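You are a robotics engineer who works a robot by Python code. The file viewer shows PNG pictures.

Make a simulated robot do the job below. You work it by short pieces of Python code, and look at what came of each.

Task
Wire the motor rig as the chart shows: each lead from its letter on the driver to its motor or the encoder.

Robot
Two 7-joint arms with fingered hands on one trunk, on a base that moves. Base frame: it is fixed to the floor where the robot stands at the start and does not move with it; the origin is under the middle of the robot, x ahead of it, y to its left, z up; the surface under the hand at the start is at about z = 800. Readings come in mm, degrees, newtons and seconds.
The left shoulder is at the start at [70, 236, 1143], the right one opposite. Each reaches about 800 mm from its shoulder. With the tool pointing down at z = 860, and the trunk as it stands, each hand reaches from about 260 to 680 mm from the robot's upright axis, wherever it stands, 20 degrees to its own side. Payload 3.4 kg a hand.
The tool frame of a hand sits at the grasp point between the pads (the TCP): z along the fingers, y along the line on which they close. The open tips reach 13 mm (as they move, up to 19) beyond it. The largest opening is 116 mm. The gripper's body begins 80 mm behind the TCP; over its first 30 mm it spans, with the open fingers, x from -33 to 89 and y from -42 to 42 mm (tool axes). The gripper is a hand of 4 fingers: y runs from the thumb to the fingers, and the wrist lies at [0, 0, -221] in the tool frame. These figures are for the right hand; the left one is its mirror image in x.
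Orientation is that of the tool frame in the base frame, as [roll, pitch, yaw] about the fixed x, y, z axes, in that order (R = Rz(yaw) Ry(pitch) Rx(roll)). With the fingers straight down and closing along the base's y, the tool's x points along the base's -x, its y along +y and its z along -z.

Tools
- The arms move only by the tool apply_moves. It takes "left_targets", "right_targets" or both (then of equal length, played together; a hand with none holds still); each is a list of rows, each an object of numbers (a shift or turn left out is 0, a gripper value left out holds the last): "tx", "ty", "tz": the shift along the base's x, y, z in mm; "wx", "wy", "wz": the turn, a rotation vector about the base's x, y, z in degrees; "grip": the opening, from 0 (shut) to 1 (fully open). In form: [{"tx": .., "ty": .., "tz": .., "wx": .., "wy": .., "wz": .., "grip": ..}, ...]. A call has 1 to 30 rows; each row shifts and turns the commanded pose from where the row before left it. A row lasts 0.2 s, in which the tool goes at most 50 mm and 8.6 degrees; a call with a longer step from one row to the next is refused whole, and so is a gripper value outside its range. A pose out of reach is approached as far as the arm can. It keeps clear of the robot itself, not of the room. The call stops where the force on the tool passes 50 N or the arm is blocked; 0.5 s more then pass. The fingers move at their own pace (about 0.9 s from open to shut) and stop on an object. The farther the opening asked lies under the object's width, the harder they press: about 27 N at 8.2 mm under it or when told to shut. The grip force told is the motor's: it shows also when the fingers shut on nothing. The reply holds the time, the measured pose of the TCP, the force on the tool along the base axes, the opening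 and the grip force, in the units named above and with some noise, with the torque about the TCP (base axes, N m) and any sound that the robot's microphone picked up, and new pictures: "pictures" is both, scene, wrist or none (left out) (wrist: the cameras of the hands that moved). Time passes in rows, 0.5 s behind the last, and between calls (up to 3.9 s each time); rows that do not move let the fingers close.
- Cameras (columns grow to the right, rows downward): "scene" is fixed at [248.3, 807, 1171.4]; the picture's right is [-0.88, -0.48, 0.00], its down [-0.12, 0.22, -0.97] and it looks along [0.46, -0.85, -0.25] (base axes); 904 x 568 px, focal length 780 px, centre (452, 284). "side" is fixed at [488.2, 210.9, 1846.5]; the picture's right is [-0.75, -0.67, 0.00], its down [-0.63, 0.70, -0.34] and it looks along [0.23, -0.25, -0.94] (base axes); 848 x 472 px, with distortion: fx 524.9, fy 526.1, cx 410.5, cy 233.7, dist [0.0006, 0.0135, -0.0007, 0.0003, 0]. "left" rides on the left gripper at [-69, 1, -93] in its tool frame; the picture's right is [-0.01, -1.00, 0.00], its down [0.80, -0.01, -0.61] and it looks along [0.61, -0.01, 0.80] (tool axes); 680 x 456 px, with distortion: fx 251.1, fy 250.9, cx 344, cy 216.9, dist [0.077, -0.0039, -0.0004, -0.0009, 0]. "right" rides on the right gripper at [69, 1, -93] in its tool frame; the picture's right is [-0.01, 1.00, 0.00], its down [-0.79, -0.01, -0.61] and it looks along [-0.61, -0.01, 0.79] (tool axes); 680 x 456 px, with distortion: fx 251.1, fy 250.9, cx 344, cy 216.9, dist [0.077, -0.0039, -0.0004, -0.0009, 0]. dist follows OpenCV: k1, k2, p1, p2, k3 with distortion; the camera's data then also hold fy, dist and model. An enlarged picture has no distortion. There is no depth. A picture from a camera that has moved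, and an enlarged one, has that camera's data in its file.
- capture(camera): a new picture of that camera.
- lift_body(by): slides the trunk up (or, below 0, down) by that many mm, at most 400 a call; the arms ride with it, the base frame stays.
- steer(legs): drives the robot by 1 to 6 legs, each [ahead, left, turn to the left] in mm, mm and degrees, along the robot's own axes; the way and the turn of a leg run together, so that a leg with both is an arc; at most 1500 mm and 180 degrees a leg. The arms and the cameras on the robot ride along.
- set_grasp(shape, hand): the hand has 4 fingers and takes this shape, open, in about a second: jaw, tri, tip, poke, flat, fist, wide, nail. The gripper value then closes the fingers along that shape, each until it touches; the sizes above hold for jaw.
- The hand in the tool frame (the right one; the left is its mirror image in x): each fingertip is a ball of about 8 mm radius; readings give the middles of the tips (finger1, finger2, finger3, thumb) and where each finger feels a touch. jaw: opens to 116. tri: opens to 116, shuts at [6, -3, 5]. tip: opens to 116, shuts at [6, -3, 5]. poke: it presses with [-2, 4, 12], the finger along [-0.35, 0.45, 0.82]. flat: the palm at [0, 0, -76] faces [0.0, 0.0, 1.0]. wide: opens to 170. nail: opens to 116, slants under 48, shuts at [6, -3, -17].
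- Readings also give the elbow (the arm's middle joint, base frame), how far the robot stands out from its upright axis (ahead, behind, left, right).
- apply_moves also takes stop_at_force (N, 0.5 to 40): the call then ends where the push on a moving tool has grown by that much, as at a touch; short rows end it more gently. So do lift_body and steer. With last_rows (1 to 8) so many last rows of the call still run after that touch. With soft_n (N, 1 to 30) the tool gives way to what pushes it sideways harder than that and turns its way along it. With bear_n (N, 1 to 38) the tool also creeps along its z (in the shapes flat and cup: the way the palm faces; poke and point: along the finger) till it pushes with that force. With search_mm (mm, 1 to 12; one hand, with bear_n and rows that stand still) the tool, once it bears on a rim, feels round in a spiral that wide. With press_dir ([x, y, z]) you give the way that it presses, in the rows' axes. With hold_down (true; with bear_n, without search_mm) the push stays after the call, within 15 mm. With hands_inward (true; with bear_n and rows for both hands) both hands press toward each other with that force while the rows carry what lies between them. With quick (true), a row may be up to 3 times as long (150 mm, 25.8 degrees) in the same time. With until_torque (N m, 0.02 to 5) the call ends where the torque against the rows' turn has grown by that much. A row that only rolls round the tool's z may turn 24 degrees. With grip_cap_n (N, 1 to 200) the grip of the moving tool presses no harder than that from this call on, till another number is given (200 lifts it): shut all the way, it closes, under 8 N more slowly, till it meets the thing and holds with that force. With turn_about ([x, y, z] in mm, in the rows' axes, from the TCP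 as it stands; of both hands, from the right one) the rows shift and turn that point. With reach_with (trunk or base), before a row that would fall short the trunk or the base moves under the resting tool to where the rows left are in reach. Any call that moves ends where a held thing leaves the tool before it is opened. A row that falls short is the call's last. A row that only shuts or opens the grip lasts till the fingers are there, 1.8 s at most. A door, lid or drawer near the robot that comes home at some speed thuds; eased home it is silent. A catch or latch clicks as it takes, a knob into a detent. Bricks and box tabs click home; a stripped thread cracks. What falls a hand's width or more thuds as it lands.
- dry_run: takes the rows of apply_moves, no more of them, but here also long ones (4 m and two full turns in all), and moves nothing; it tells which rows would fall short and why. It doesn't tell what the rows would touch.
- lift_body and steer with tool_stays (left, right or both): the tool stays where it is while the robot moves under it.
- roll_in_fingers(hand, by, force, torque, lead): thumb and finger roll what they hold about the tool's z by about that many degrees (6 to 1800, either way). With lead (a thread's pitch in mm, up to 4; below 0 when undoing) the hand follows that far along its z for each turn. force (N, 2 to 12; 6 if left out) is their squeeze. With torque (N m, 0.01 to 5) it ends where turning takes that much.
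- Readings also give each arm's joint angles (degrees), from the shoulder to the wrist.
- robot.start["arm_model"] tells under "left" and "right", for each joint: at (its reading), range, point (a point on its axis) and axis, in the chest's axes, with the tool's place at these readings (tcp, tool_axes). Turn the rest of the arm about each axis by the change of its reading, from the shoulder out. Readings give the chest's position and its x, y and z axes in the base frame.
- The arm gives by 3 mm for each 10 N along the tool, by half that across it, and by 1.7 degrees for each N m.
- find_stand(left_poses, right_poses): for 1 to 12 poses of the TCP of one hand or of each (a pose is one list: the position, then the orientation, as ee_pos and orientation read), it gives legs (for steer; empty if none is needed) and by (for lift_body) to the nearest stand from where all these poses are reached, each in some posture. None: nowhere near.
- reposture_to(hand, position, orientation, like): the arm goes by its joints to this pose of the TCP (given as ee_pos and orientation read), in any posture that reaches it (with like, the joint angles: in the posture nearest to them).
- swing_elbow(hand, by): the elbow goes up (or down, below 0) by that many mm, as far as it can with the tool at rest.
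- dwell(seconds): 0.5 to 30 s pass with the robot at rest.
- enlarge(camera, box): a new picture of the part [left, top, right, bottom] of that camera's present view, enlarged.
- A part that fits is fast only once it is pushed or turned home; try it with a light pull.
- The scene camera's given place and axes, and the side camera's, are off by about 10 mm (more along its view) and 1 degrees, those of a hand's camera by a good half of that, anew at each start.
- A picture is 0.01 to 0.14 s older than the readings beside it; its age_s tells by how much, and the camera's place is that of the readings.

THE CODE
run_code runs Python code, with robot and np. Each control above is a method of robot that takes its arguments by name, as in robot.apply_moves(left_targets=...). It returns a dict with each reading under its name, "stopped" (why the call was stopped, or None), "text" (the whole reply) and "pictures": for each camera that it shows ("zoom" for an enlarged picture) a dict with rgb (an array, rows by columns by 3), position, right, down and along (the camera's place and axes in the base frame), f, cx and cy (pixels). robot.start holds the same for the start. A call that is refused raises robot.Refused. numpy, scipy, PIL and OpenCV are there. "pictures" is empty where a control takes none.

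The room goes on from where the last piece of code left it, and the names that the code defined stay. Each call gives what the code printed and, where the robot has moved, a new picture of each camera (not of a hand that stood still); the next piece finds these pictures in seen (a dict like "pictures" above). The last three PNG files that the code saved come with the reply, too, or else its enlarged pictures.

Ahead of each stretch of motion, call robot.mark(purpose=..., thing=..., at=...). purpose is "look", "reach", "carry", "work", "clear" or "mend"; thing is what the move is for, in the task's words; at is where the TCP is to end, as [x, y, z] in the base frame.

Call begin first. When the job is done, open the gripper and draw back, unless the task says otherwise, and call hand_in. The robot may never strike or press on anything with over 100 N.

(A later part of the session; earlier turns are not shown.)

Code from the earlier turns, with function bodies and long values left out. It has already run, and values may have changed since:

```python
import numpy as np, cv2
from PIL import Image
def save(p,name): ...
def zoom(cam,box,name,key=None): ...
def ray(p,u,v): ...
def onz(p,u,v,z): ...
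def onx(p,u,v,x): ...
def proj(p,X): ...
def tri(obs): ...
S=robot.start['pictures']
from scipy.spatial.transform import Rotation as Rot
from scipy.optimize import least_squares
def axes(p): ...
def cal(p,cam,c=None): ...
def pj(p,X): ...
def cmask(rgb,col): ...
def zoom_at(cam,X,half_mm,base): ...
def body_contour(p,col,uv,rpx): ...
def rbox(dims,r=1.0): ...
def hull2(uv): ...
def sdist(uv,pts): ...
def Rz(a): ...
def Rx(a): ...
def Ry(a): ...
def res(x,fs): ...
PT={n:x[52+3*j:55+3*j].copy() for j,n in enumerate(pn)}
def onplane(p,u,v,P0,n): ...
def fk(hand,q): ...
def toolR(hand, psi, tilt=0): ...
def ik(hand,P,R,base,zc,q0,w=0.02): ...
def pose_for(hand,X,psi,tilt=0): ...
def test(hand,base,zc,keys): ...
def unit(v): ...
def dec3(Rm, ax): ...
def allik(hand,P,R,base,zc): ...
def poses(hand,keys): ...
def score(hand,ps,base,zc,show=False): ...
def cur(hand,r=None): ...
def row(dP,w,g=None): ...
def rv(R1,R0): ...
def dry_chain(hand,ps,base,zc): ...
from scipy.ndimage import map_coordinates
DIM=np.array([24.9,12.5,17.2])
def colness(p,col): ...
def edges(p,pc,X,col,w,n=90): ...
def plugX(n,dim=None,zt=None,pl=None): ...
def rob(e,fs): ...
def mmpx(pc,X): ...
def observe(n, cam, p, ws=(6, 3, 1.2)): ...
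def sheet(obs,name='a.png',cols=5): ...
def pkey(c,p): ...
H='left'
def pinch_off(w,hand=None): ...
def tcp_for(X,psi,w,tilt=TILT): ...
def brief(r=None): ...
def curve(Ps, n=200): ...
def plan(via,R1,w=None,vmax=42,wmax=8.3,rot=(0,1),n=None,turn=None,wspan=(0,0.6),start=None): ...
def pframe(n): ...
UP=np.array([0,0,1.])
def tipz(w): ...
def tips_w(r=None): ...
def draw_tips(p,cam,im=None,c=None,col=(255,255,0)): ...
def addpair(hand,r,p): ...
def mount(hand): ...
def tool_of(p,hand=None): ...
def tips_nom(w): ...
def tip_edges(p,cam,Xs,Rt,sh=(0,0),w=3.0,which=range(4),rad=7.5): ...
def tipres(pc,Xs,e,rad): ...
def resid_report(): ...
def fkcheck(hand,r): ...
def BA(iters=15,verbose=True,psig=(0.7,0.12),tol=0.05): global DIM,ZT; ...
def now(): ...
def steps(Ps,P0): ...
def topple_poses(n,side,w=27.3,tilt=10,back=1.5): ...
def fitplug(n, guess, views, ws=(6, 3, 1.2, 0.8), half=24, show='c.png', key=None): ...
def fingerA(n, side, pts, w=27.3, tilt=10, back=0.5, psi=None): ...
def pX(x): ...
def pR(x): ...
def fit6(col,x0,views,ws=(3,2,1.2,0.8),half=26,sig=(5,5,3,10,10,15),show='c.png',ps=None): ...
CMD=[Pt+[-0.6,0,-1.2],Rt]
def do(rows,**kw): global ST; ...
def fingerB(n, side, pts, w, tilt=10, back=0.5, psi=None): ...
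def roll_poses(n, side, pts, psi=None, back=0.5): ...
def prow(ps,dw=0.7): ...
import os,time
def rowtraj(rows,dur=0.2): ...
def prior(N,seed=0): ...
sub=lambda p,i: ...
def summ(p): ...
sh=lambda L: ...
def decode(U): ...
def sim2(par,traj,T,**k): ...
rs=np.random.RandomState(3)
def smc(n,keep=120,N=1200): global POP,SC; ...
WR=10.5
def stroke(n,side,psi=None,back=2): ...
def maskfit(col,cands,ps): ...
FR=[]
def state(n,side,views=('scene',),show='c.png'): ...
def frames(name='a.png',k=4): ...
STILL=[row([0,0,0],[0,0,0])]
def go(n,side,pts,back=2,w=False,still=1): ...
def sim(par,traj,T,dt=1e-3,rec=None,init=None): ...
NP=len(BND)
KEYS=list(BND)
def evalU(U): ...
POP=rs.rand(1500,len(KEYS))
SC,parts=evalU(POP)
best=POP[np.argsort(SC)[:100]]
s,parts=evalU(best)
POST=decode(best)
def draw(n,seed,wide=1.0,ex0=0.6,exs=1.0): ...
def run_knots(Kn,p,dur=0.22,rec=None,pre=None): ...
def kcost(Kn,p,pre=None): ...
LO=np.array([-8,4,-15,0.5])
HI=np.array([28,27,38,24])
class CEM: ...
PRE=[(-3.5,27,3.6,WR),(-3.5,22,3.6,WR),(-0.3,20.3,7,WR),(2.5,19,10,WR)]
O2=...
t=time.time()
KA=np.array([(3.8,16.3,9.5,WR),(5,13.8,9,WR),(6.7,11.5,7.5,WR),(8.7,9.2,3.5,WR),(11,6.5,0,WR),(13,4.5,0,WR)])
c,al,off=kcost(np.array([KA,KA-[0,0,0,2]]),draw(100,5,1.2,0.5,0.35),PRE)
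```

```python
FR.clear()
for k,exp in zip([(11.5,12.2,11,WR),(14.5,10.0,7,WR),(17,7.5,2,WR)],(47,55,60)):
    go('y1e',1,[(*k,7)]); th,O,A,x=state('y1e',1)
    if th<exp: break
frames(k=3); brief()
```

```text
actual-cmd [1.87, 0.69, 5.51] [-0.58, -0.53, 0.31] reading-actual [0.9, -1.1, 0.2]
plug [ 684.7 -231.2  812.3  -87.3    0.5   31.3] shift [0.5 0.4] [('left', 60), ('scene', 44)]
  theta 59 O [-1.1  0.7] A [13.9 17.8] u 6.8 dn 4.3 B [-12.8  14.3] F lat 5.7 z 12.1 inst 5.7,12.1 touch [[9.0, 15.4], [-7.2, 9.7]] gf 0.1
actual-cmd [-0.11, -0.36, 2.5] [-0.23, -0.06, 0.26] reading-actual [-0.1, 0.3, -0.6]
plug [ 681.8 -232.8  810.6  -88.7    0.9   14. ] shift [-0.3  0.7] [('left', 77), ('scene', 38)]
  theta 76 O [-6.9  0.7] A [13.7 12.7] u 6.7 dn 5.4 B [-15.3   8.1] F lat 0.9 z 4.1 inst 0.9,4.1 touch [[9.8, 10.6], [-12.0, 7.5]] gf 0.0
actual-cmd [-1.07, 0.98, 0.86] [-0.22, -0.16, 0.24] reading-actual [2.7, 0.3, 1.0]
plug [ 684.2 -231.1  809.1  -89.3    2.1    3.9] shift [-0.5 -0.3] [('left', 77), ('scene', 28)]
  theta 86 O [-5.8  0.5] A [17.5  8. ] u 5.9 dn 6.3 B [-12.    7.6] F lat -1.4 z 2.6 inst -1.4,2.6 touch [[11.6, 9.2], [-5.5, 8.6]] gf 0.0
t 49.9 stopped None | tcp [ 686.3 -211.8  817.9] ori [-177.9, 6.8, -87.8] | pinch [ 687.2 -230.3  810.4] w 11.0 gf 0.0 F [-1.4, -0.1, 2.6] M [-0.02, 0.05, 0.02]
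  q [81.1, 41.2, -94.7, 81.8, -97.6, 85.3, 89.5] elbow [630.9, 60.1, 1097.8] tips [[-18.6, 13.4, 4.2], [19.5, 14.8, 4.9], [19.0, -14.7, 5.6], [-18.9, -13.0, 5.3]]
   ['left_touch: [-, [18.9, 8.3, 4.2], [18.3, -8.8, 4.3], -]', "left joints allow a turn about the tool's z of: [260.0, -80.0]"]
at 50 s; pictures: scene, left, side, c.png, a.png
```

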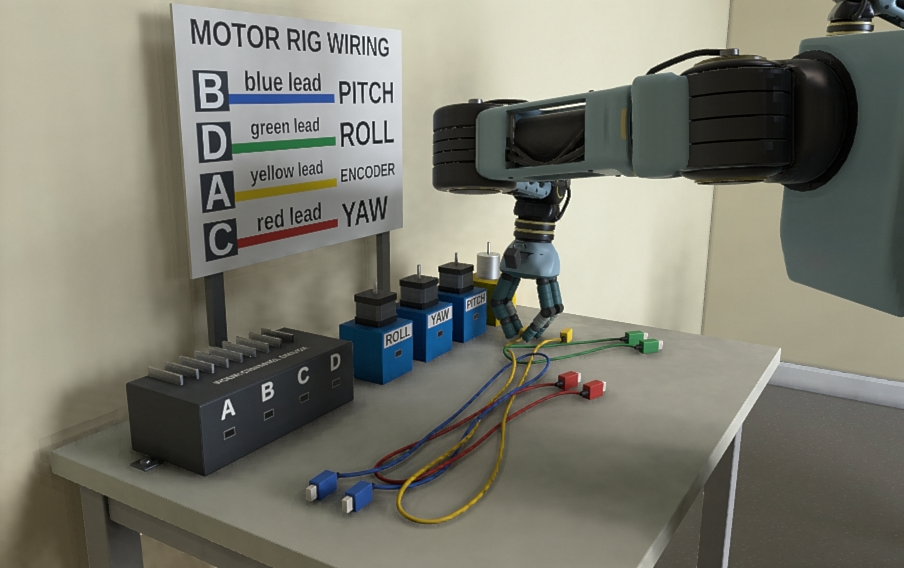

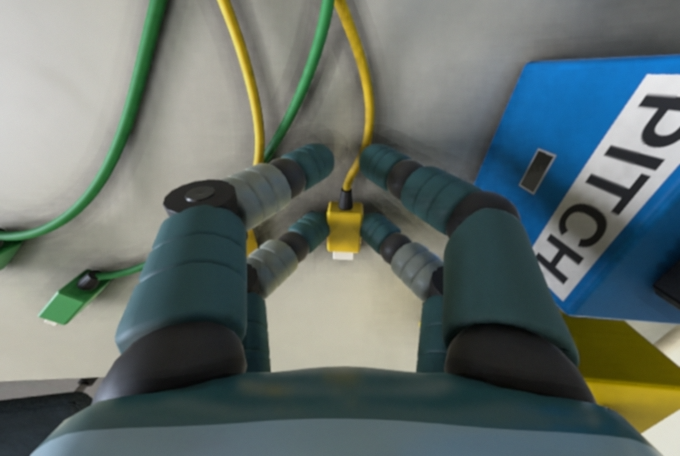

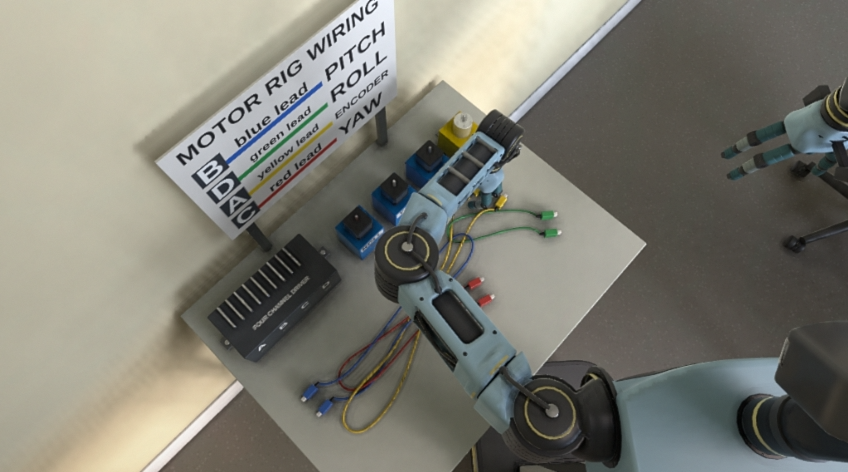

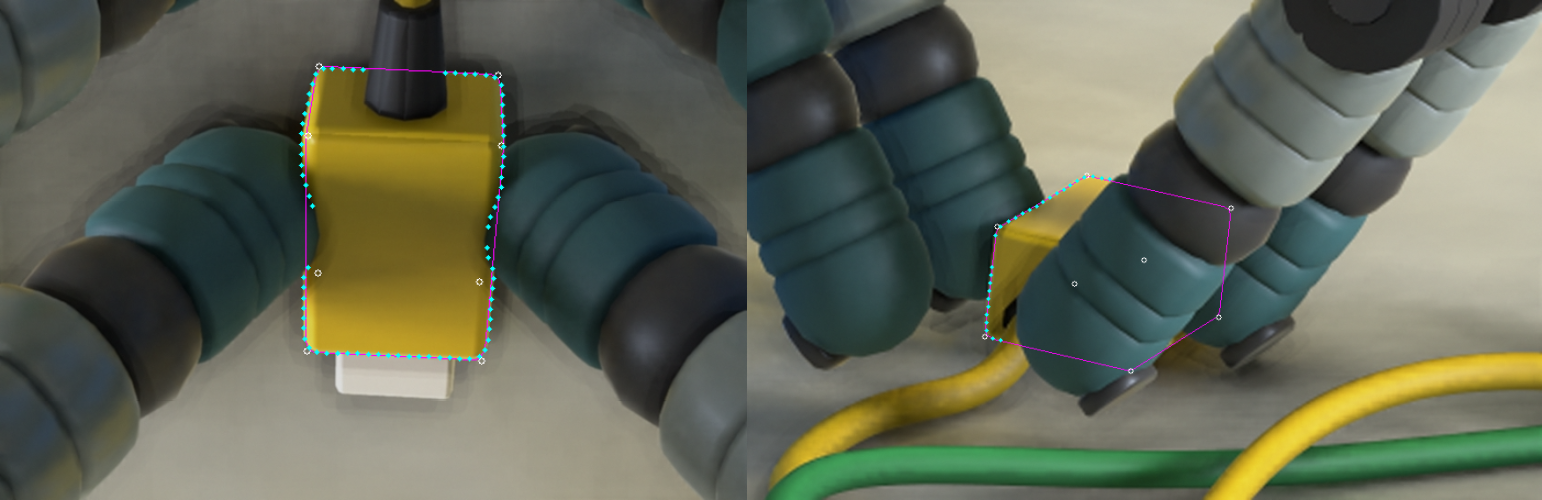

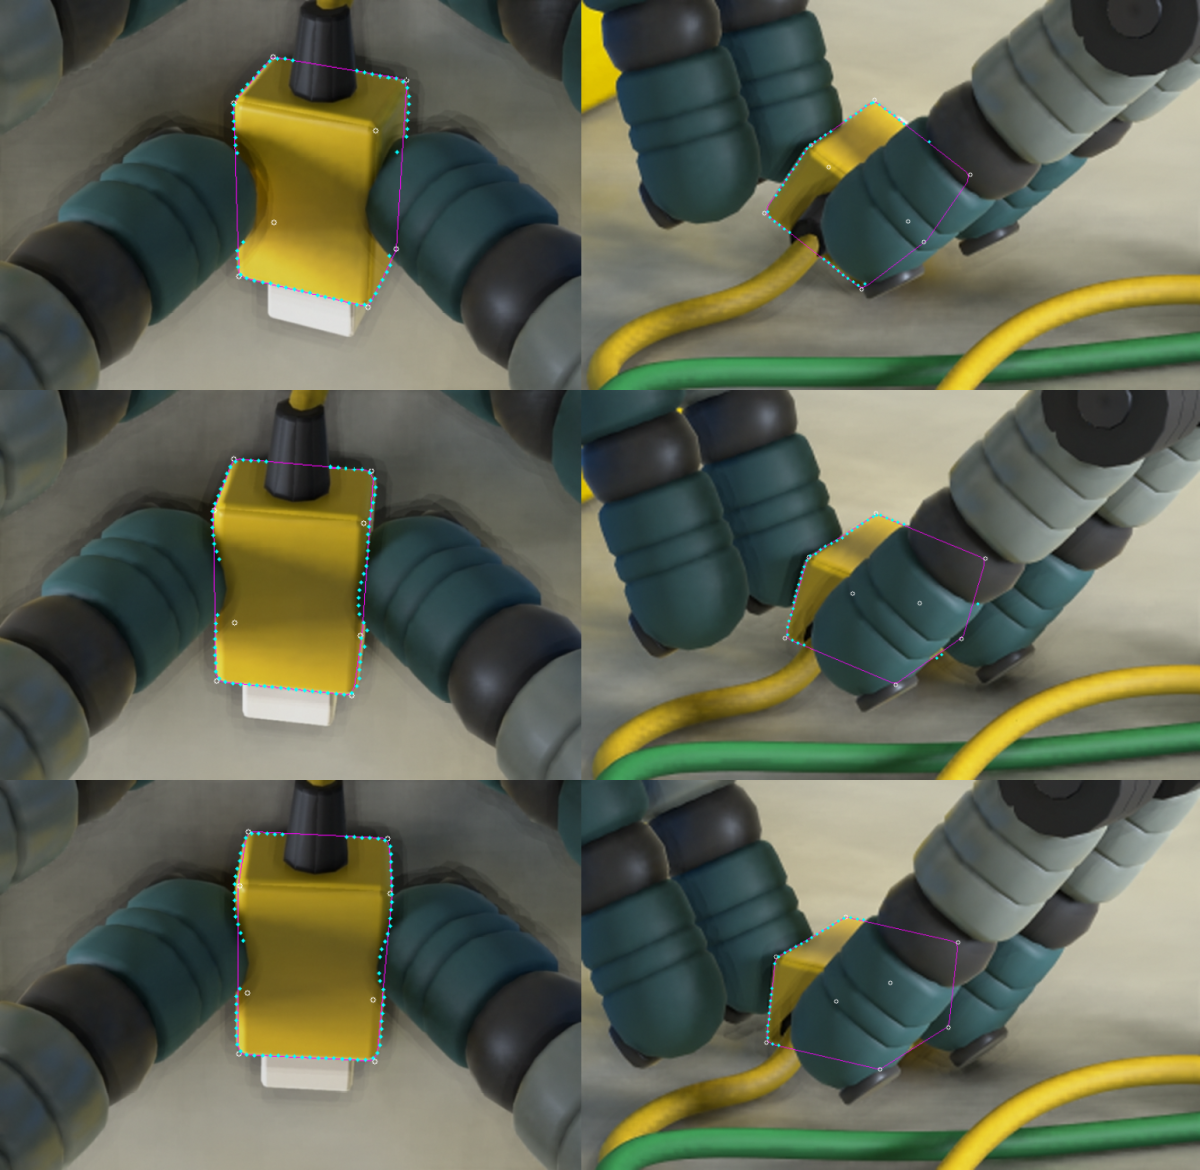

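```python
PSI_S=-3.0
robot.mark(purpose='reach',thing='yellow lead',at=CMD[0].round().tolist())
do([row([0,0,0],[0,0,0],0.0),row([0,0,0],[0,0,0])],grip_cap_n=20); brief()
x=fit6('yellow',[684.2,-231.1,810,-89,0,3],['left','scene'],ws=(3,2,1.2,0.8))
def inhand(x):
    Pt,Rt=now(); return Rt.T@(x[:3]-Pt),Rt.T@pR(x)
IH=inhand(x); print(IH[0],Rot.from_matrix(toolR(H,0,0)@IH[1]).as_euler('xyz',degrees=True))
TL=DIM[0]/2+8.0   # plug centre to tongue tip
def pose_plug(tip,Rp,ih=None):
    t,Rh=ih or IH; R=Rp@Rh.T; return np.array(tip)-Rp[:,0]*TL-R@t,R
RS=Rz(PSI_S)
P,R=pose_plug(PT['sENC']-RS[:,0]*16,RS)
rows=plan([CMD[0]+UP*24,P+[-8,6,0],P],R,vmax=25,start=CMD,rot=(0.1,0.95)); print(len(rows),P,robot.dry_run(left_targets=rows)['text'])
```

```text
actual-cmd [-0.69, 1.22, 0.37] [-0.2, -0.1, 0.24] reading-actual [2.6, 0.3, 1.0]
t 51.4 stopped None | tcp [ 686.6 -211.6  817.4] ori [-177.9, 6.9, -87.8] | pinch [ 688.2 -229.9  810.7] w 2.5 gf 19.4 F [0.2, -0.7, 2.0] M [-0.05, -0.01, -0.02]
  q [81.0, 41.2, -94.6, 81.7, -97.5, 85.3, 89.4] elbow [630.9, 60.1, 1097.8] tips [[-19.0, 6.3, 3.9], [18.5, 12.7, 3.2], [19.6, -14.2, 5.7], [-18.4, -4.0, 3.1]]
   ['left_mean force: [-0.09, -0.26, 1.95]', 'left_touch: [-, [18.8, 8.7, 5.1], [18.6, -8.2, 4.8], -]', "left joints allow a turn about the tool's z of: [260.0, -80.0]"]
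plug [ 684.9 -230.3  810.4  -88.     8.4    1.7] shift [-0.4  0.9] [('left', 72), ('scene', 15)]
[19.  -0.1  3.8] [-0.4  1.6 -0.2]
14 [ 690.9 -285.4  838.5] every row is in reach
left fingertips at the last pose, as now bent (base frame): [[672.0, -290.0, 834.0], [709.0, -299.0, 835.0], [711.0, -272.0, 834.0], [672.0, -280.0, 835.0]]
at 52 s; pictures: scene, left, side, c.png
```

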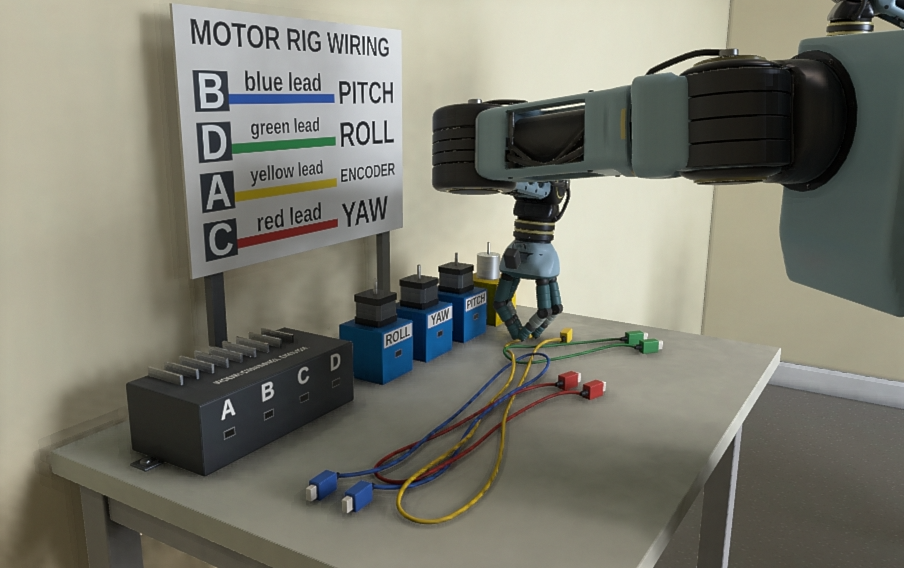

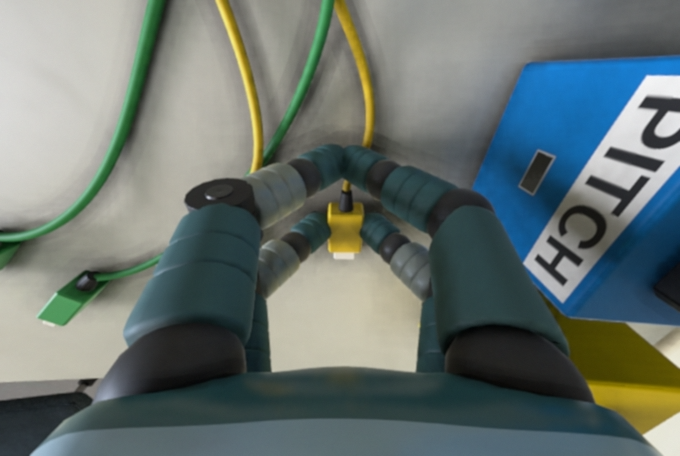

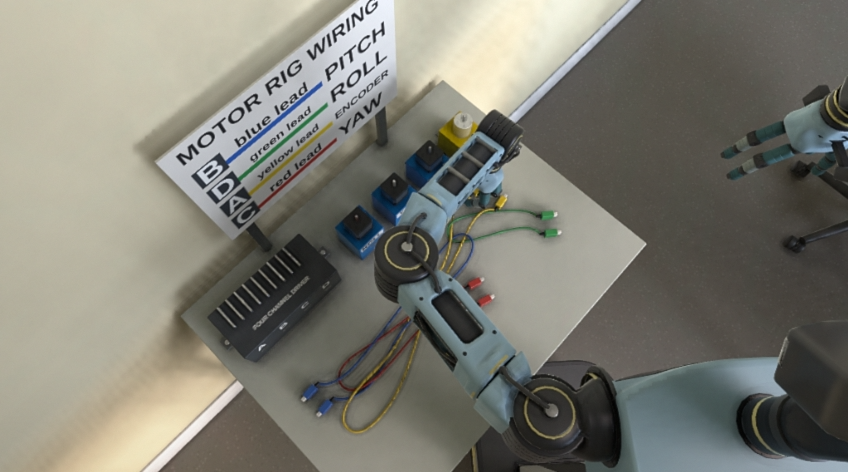

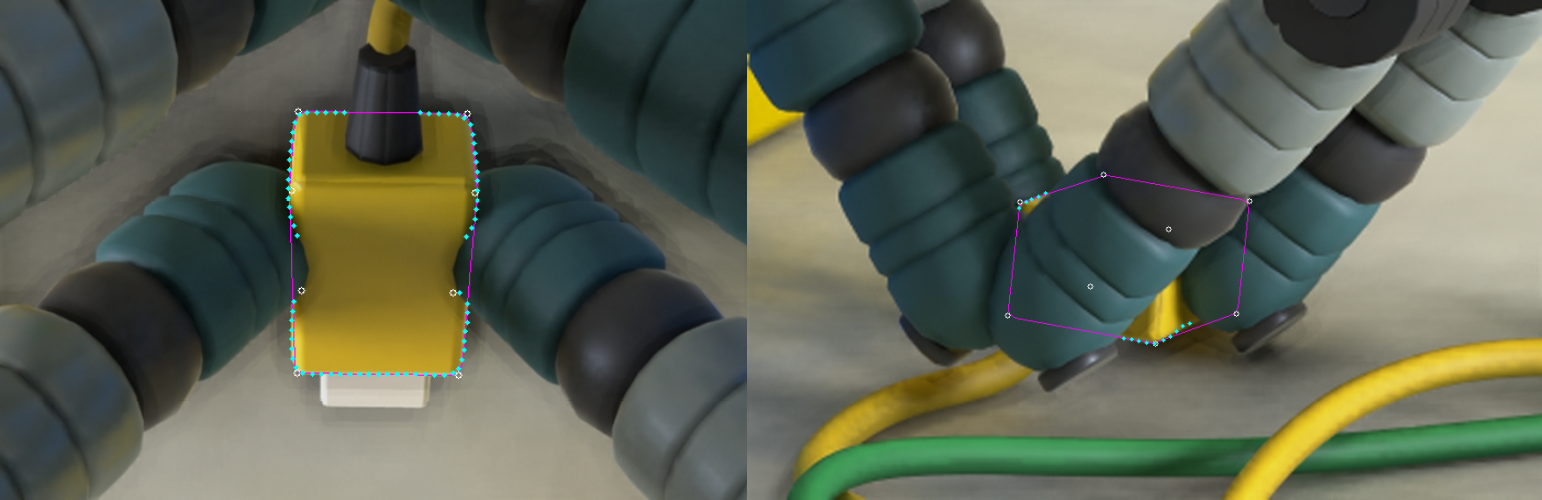

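```python
robot.mark(purpose='carry',thing='yellow lead',at=P.round().tolist())
do(rows+STILL*2); brief()
def held():
    Pt,Rt=now(); c=Pt+Rt@IH[0]; e=Rot.from_matrix(Rt@IH[1]).as_euler('xyz',degrees=True); return np.r_[c,e[::-1]]
x=held(); print(x)
x=fit6('yellow',x,['left','scene'],ws=(3,2,1.2,0.8))
p=zoom_at('scene',PT['sENC']-[18,0,0],30,S['scene']); save(p,'a.png')
p=zoom_at('left',PT['sENC']-[14,0,0],24,robot.capture(camera='left')['pictures']['left']); Image.fromarray(np.array(p['rgb']).astype(np.uint8)).resize((1360,910)).save('b.png')
```

```text
actual-cmd [0.29, 1.33, 0.76] [-0.14, -0.09, 0.16] reading-actual [0.3, -1.4, -1.4]
t 55.0 stopped None | tcp [ 691.5 -285.5  837.9] ori [-179.7, -1.6, -2.6] | pinch [ 710.7 -285.6  834. ] w 2.5 gf 20.3 F [-0.5, 0.9, -0.7] M [-0.02, 0.03, 0.01]
  q [81.2, 31.4, -89.8, 68.8, -97.2, 83.0, 171.0] elbow [618.6, 11.9, 1102.0] tips [[-19.0, 6.3, 3.9], [18.5, 12.7, 3.2], [19.6, -14.2, 5.7], [-18.4, -4.0, 3.1]]
   ['left_mean force: [-0.41, 0.01, -0.48]', 'left_touch: [-, [19.2, 9.3, 5.8], [18.2, -9.3, 5.2], -]', "left joints allow a turn about the tool's z of: [340.0, 0.0]"]
[ 710.3 -284.9  836.1   -2.8   -0.1   -0.1]
plug [ 711.9 -285.   834.3   -4.1   -3.5   -0.8] shift [-0.1  0.2] [('left', 70), ('scene', 52)]
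at 55 s; pictures: scene, left, side, c.png, a.png, b.png
```

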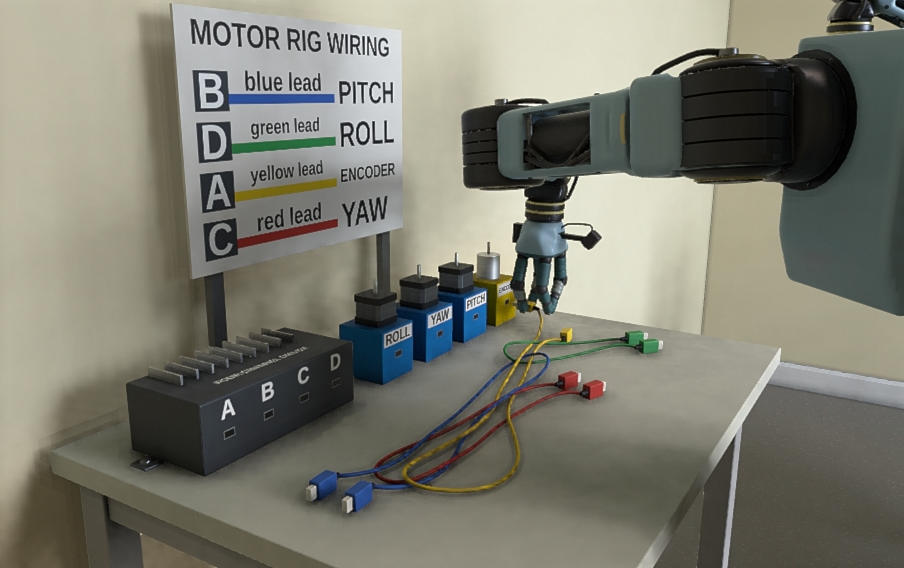

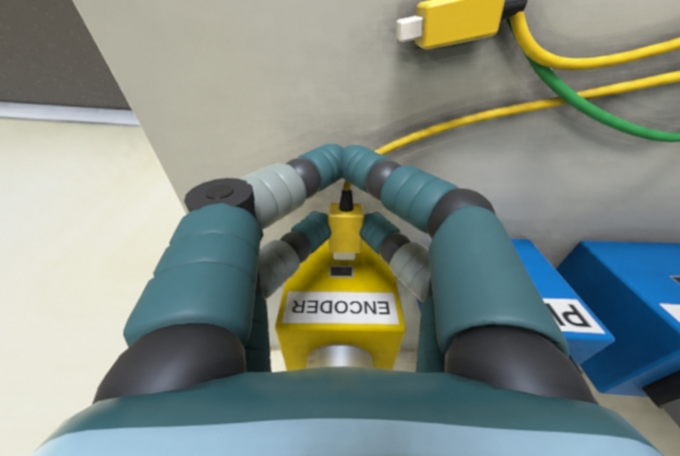

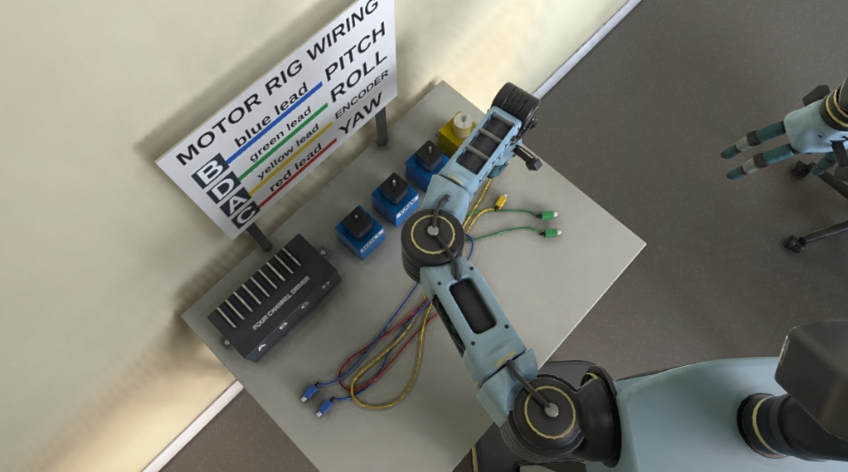

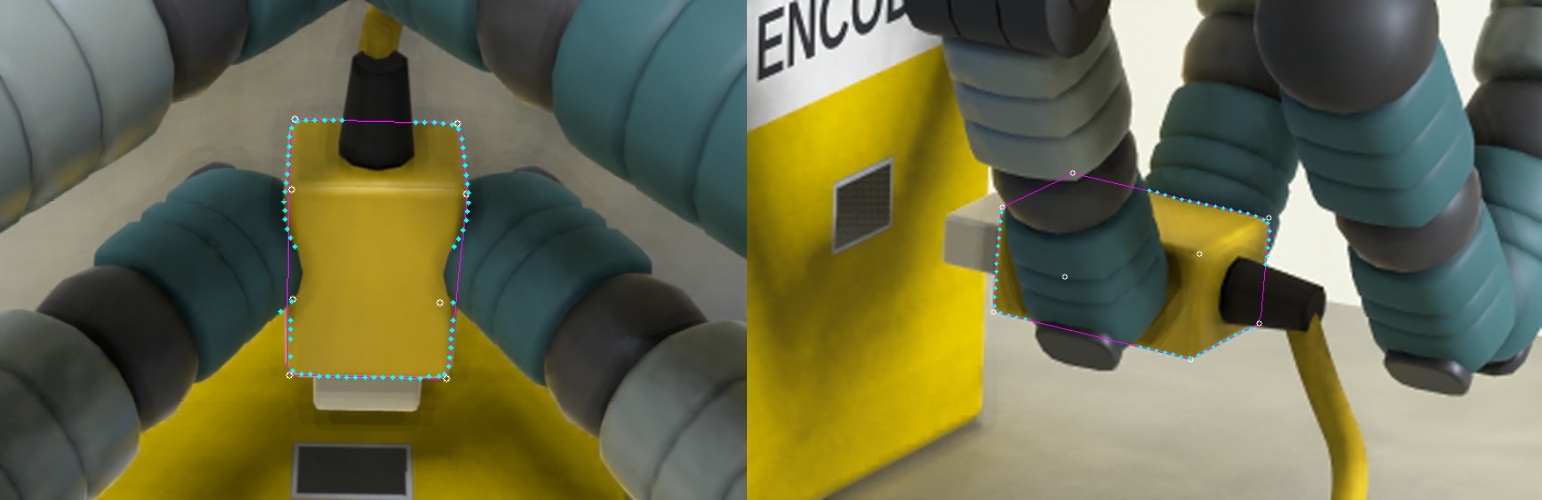

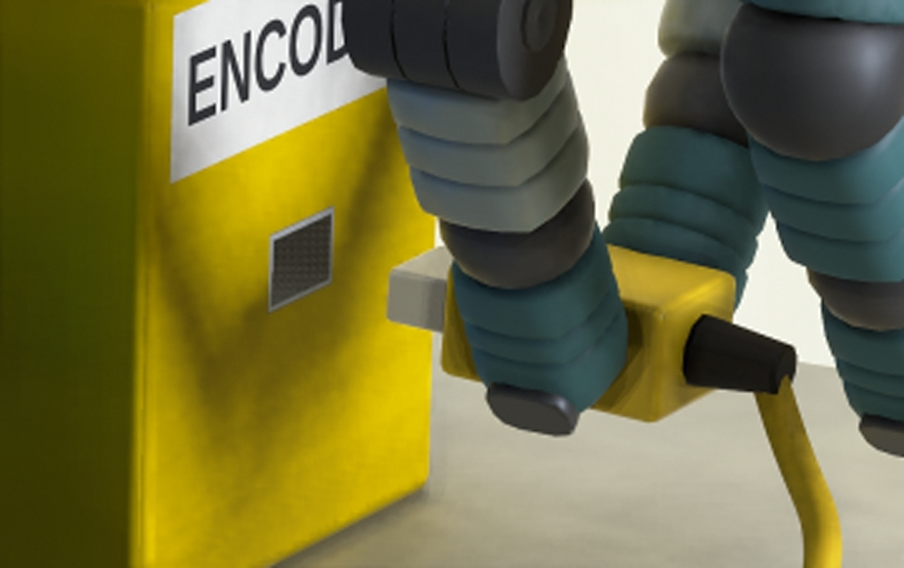

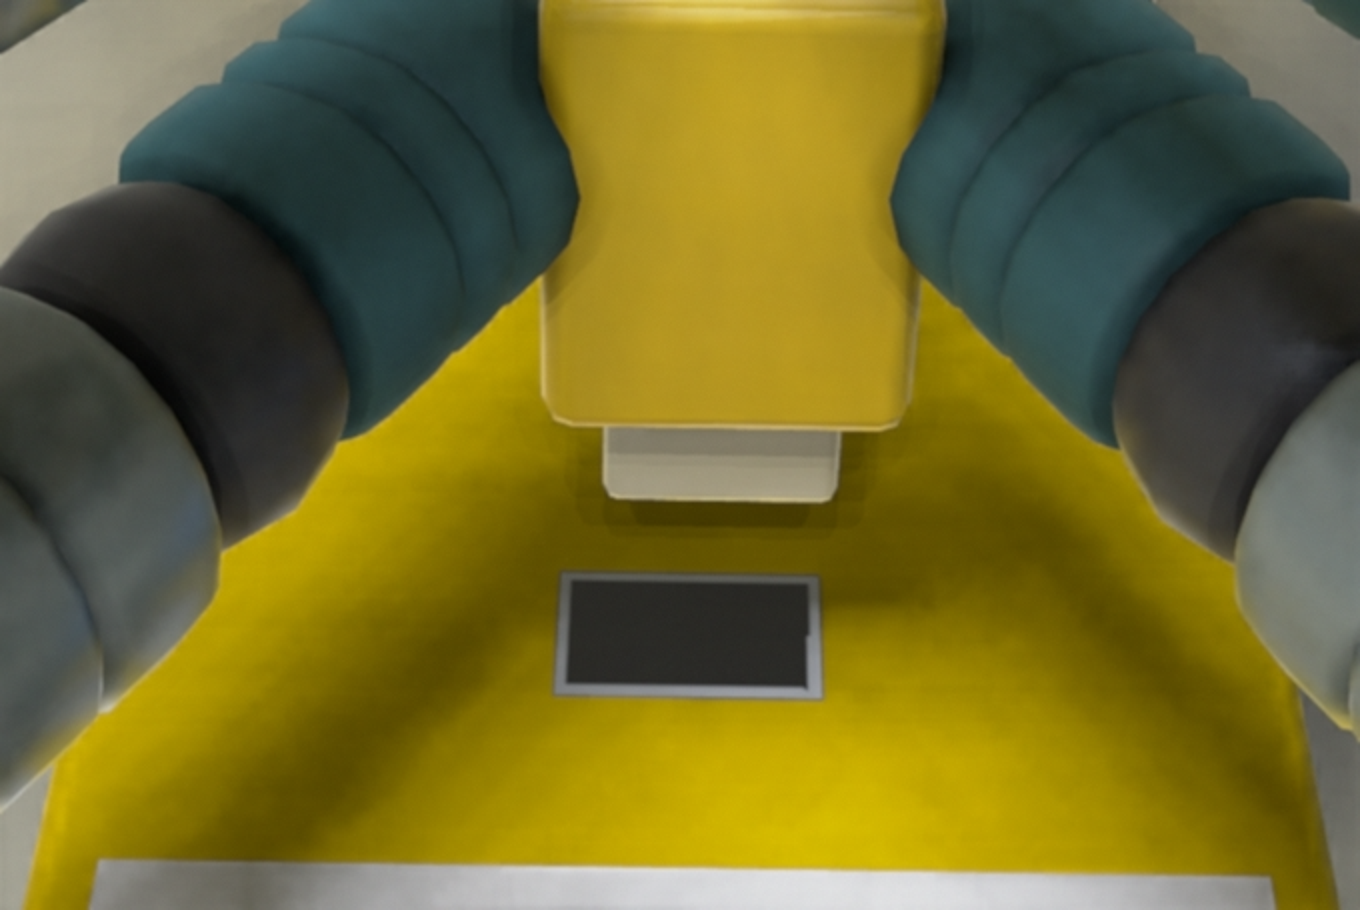

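```python
def chan(p,k):
    if '_'+k not in p:
        lab=cv2.cvtColor(np.asarray(p['rgb']).astype(np.float32)/255,cv2.COLOR_RGB2Lab); ch=np.hypot(lab[...,1],lab[...,2])
        p['_L']=cv2.GaussianBlur(lab[...,0],(0,0),1.0); p['_W']=cv2.GaussianBlur(lab[...,0]-1.0*ch,(0,0),1.0); p['_D']=-p['_L']
    return p['_'+k]
def edges_im(im,uv,w,n=60,thr=5,skip=None,corner=0):
    Hh,_=hull2(uv); Hc=np.vstack([Hh,Hh[:1]]); seg=np.diff(Hc,axis=0); L=np.linalg.norm(seg,axis=1); cs=np.r_[0,np.cumsum(L)]
    s=np.linspace(0,cs[-1],n,endpoint=False); i=np.searchsorted(cs,s,side='right')-1
    P=Hc[i]+seg[i]*((s-cs[i])/L[i])[:,None]; N=np.stack([seg[i,1],-seg[i,0]],1)/L[i][:,None]; N*=np.sign(((P-Hh.mean(0))*N).sum(1))[:,None]
    ok=(s-cs[i]>=corner)&(cs[i+1]-s>=corner)
    if skip is not None: ok&=~skip(P)
    t=np.arange(-w-3,w+3.01,0.5); Q=P[:,None]+t[None,:,None]*N[:,None]; V=map_coordinates(im,[Q[...,1]-.5,Q[...,0]-.5],order=1,mode='nearest')
    G=V[:,:-6]-V[:,6:]; j=G.argmax(1); g=G.max(1); tt=t[3:-3]; out=[]
    for a in np.where(ok)[0]:
        lo,hi=max(0,j[a]-4),min(len(tt),j[a]+5); ww=np.clip(G[a,lo:hi]-0.5*g[a],0,None)
        if g[a]>thr and 0<j[a]<len(tt)-1: out.append(P[a]+N[a]*(tt[lo:hi]@ww/ww.sum()))
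    return np.array(out).reshape(-1,2)
SOCK=np.array([13.2,7.4]); TONG=np.array([8.0,12.0,5.7])
def sockX(c,sz=None):
    sz=SOCK if sz is None else sz; return np.array([[0,1,1],[0,-1,1],[0,-1,-1],[0,1,-1]])*[0,sz[0]/2,sz[1]/2]@RS.T+c
def tongX(x,tg=None):
    tg=TONG if tg is None else tg; return (rbox([tg[0]+2,tg[1],tg[2]],0.5)+[DIM[0]/2+tg[0]/2-1,0,0])@pR(x).T+x[:3]
def find_sock(p,pc,c,rng=5):
    r=mmpx(pc,c); L=chan(p,'L'); W=chan(p,'W')
    def ring(sz): q=pj(pc,sockX(c,sz)); return np.concatenate([q[i]+(q[(i+1)%4]-q[i])*np.linspace(0,1,14)[:,None] for i in range(4)])
    a,b=ring(SOCK+0.7),ring(SOCK-1.2); g=np.arange(-rng*r,rng*r,max(1,r*0.12)); D=np.stack(np.meshgrid(g,g),-1).reshape(-1,1,2)
    sm=lambda im,Q:map_coordinates(im,[Q[...,1]-.5,Q[...,0]-.5],order=1,mode='nearest')
    sc=np.clip(sm(W,a+D)-sm(L,b+D),-10,30).mean(1); return D[sc.argmax(),0],sc.max()
def align(col,sock,views=('scene',),x=None,free=False,show='c.png'):
    global SOCK,TONG,IH
    x=held() if x is None else x; x0=x.copy(); c=PT[sock].copy(); ctr=(c+x[:3])/2; ps=[]
    for cm in (H,)+tuple(views):
        p=zoom_at(cm,ctr-[5,0,0] if cm==H else ctr,30 if cm==H else 22,robot.capture(camera=cm)['pictures'][cm]); pc=cal(p,cm); d,sc=find_sock(p,pc,c); ps.append([cm,p,pc,mmpx(pc,ctr),d,sc])
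    # unknowns: plug(6), socket(3), image shift of the fixed cameras (2 each), sizes(5)
    nv=len(views); y=np.r_[x,c,np.zeros(2*nv),SOCK,TONG]; first=True
    for w in (2.0,1.4,1.0,0.7,0.5):
        ob=[]
        for k,(cm,p,pc,r,d,sc) in enumerate(ps):
            sh=y[9+2*(k-1):9+2*k]*r if k else np.zeros(2); ub=pj(pc,pX(y[:6]))+sh
            Eb=edges_im(colness(p,col),ub,w*r,90,6); Et=edges_im(chan(p,'W'),pj(pc,tongX(y[:6],y[-3:]))+sh,w*r,70,5,skip=lambda P:sdist(ub,P)<0.6*r)
            Es=edges_im(chan(p,'D'),pj(pc,sockX(c))+d,0.45*r,60,5,skip=lambda P:sdist(np.vstack([ub,pj(pc,tongX(y[:6]))+sh]),P)<0.3*r,corner=0.4*r) if sc>8 else np.zeros((0,2))
            ob.append((Eb,Et,Es))
        def f(y):
            o=[]
            for k,((cm,p,pc,r,d,sc),(Eb,Et,Es)) in enumerate(zip(ps,ob)):
                sh=y[9+2*(k-1):9+2*k]*r if k else 0; sg=max(w/7,0.8/r)
                for E,X,wt,s_ in ((Eb,pX(y[:6]),.4,sg),(Et,tongX(y[:6],y[-3:]),.6,sg),(Es,sockX(y[6:9],y[-5:-3]),.5,max(sg,0.5 if first else 0))):
                    if len(E): o.append(rob(sdist(pj(pc,X)+sh,E)/r,s_)*wt)
            return np.concatenate(o+[(y[:6]-x0)/[3,3,2,6,8,6],(y[6:9]-c)/[3,3,1.0],y[9:9+2*nv]/1.0,(y[-5:]-np.r_[SOCK,TONG])/(0.4 if free else 0.02)])
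        y=least_squares(f,y).x; first=False
    tiles=[]
    for k,((cm,p,pc,r,d,sc),Es) in enumerate(zip(ps,ob)):
        sh=y[9+2*(k-1):9+2*k]*r if k else 0; z_=600/p['rgb'].shape[0]; im=cv2.resize(np.array(p['rgb']).astype(np.uint8),None,fx=z_,fy=z_,interpolation=cv2.INTER_CUBIC)
        for X in (pX(y[:6]),tongX(y[:6],y[-3:]),sockX(y[6:9],y[-5:-3])): cv2.polylines(im,[(hull2(pj(pc,X)+sh)[0]*z_-.5).round().astype(np.int32)],True,(255,0,255),1)
        for e in np.vstack(Es): cv2.circle(im,tuple((e*z_-.5).round().astype(int)),2,(0,255,255),-1)
        tiles.append(im if k else im[:,150:-150])
    if show: Image.fromarray(np.hstack(tiles)).save(show)
    if free: SOCK,TONG=y[-5:-3].copy(),y[-3:].copy()
    x=y[:6]; tip=x[:3]+pR(x)[:,0]*(DIM[0]/2+TONG[0]); off=RS.T@(tip-y[6:9]); IH=inhand(x)
    print('plug',x,'socket',y[6:9],'tip-socket',off.round(2).tolist(),'shift',y[9:9+2*nv],'n',[[len(e) for e in o] for o in ob],'sc',[round(float(q[5])) for q in ps],'sizes',y[-5:].round(2).tolist())
    return x,y[6:9].copy(),off
x,sc_,off=align('yellow','sENC',x=x,free=True)
```

```text
plug [ 711.5 -284.8  835.    -3.7   -3.6   -0.6] socket [ 746.2 -288.3  836.2] tip-socket [-14.0, 1.4, 0.04] shift [-0.4  0.7] n [[64, 27, 55], [51, 29, 54]] sc [20, 15] sizes [13.15, 7.12, 8.11, 12.03, 5.84]
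at 55 s; pictures: c.png
```

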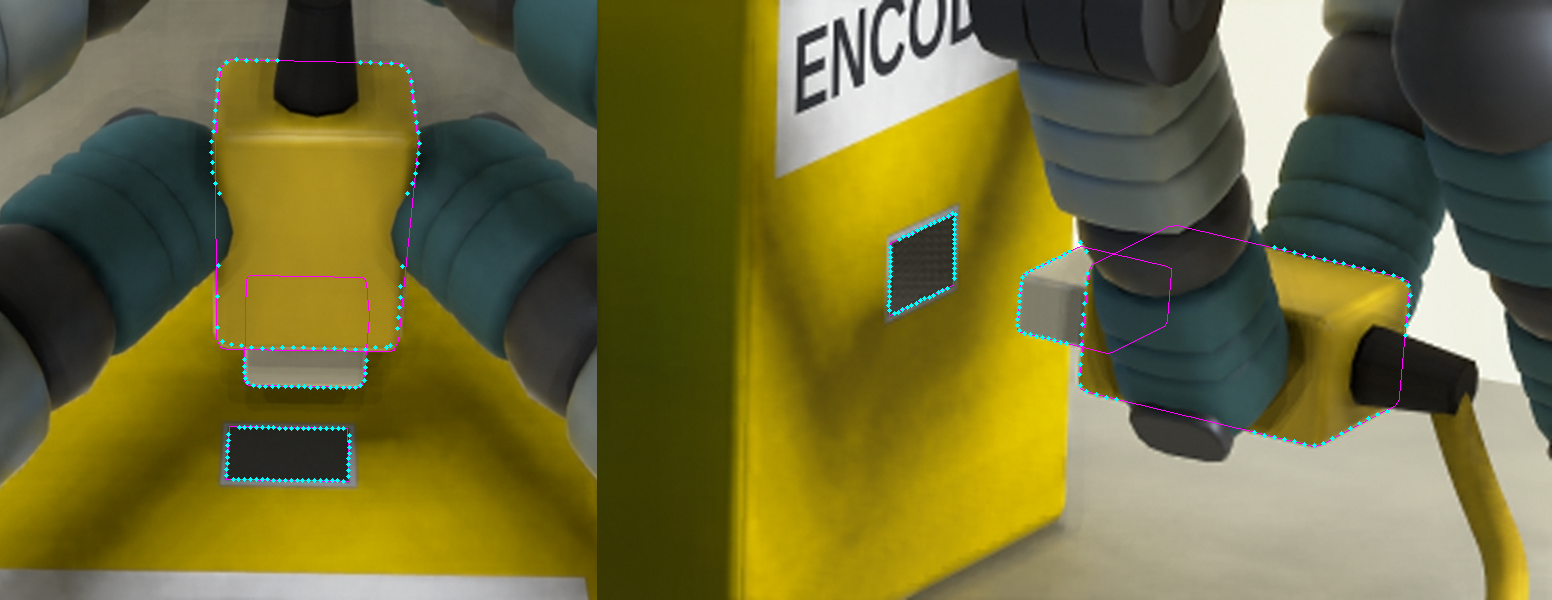

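```python
TL=DIM[0]/2+TONG[0]
def to_gap(sc_,gap,n=3,rot=1.0):
    Pt,Rt=now(); Rp=Rt@IH[1]; Rw=Rot.from_rotvec(np.radians(rv(RS,Rp))*rot).as_matrix()@Rp
    P,R=pose_plug(sc_-RS[:,0]*gap,Rw); d=P-Pt; w=rv(R,Rt)
    ax=RS[:,0]*(d@RS[:,0]); k=np.diff(np.minimum(np.arange(n+1)/(n-1),1))
    return [row(ax/n+(d-ax)*k[i],w*k[i]) for i in range(n)],P
rows,P=to_gap(sc_,4)
robot.mark(purpose='carry',thing='yellow lead',at=P.round().tolist())
do(rows+STILL); brief()
x,sc_,off=align('yellow','sENC')
```

```text
actual-cmd [-0.53, 1.46, 1.29] [0.09, 0.02, 0.16] reading-actual [0.2, -0.8, -1.3]
t 56.2 stopped None | tcp [ 700.7 -287.3  841. ] ori [-178.7, 2.0, -2.1] | pinch [ 719.6 -287.1  835.9] w 2.5 gf 19.5 F [-0.2, 0.3, 0.0] M [-0.01, 0.0, -0.02]
  q [81.1, 28.4, -88.5, 60.2, -93.9, 85.3, 165.7] elbow [617.2, -2.7, 1101.8] tips [[-19.0, 6.3, 3.9], [18.5, 12.7, 3.2], [19.6, -14.2, 5.7], [-18.4, -4.0, 3.1]]
   ['left_touch: [-, [18.7, 8.9, 5.6], [18.5, -9.6, 5.2], -]', "left joints allow a turn about the tool's z of: [330.0, 0.0]"]
plug [ 720.6 -286.9  836.5   -2.9   -0.1    0.1] socket [ 747.  -288.4  835.8] tip-socket [-5.47, 0.15, 0.74] shift [-0.2  0.9] n [[68, 27, 34], [43, 31, 0]] sc [9, 5] sizes [13.16, 7.12, 8.11, 12.03, 5.84]
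at 56 s; pictures: scene, left, side, c.png
```

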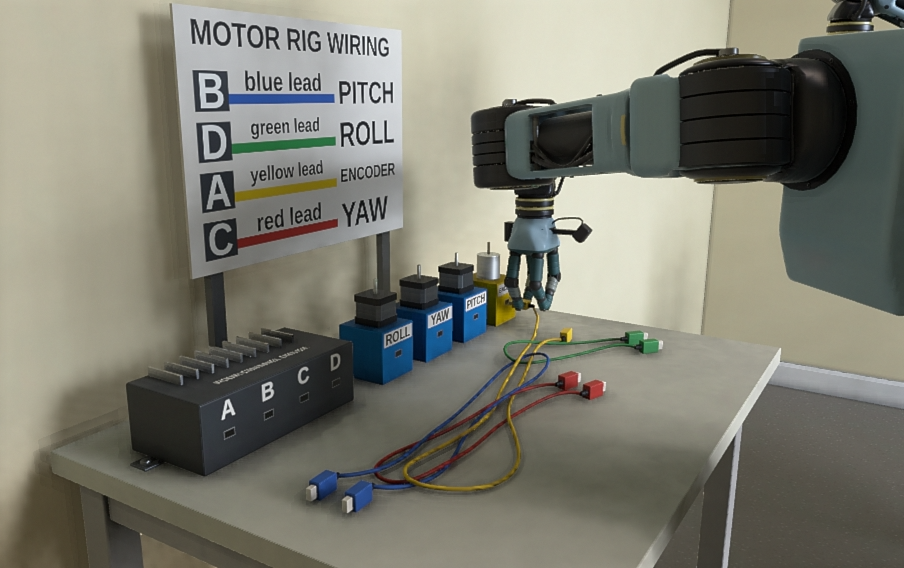

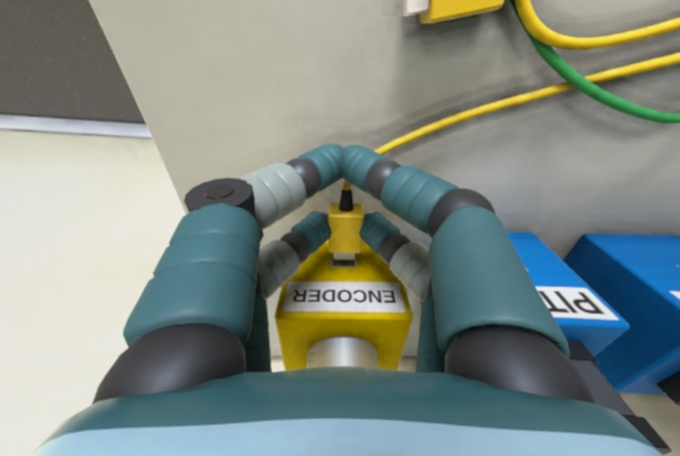

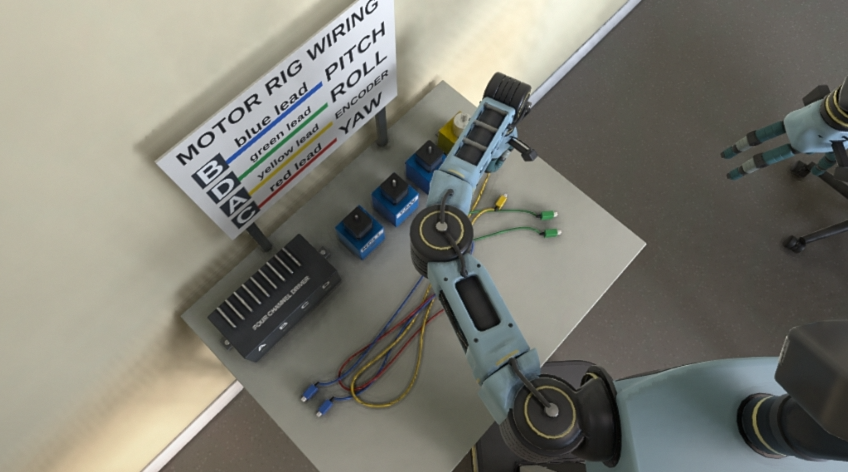

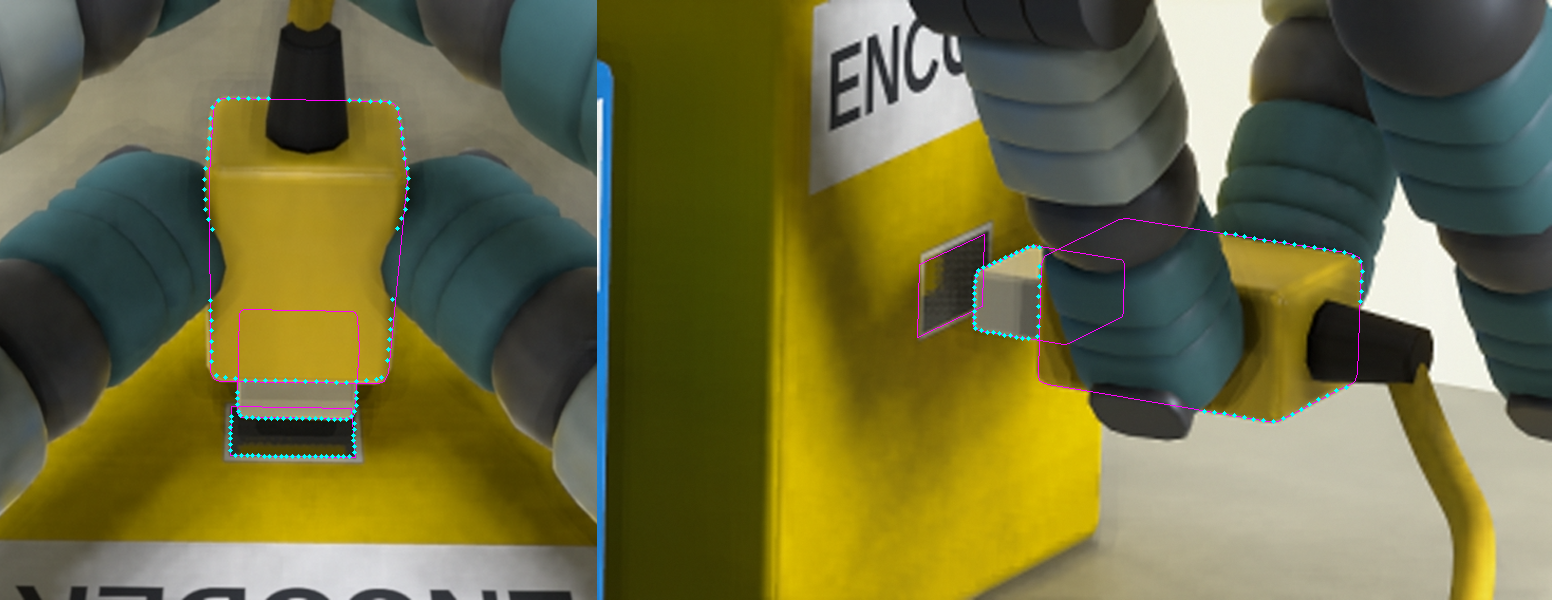

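```python
import inspect
def find_sock(p,pc,c,rng=4):
    r=mmpx(pc,c); L=chan(p,'L'); W=chan(p,'W')
    def ring(sz): q=pj(pc,sockX(c,sz)); return np.concatenate([q[i]+(q[(i+1)%4]-q[i])*np.linspace(0,1,14)[:,None] for i in range(4)])
    a,b=ring(SOCK+0.7),ring(SOCK-1.2); g=np.arange(-rng*r,rng*r,max(1,r*0.1)); D=np.stack(np.meshgrid(g,g),-1).reshape(-1,1,2)
    sm=lambda im,Q:map_coordinates(im,[Q[...,1]-.5,Q[...,0]-.5],order=1,mode='nearest')
    sc=np.clip(sm(W,a+D)-sm(L,b+D),-3,20).mean(1); return D[sc.argmax(),0],sc.max()+5
PT['sENC']=np.array([746.3,-288.3,836.0])
x,sc_,off=align('yellow','sENC')
```

```text
plug [ 720.6 -287.   836.5   -2.8   -0.1    0.2] socket [ 746.3 -288.4  836.4] tip-socket [-4.86, 0.16, 0.17] shift [-0.3  0.9] n [[62, 27, 34], [43, 32, 23]] sc [14, 10] sizes [13.15, 7.12, 8.11, 12.03, 5.84]
at 56 s; pictures: c.png
```

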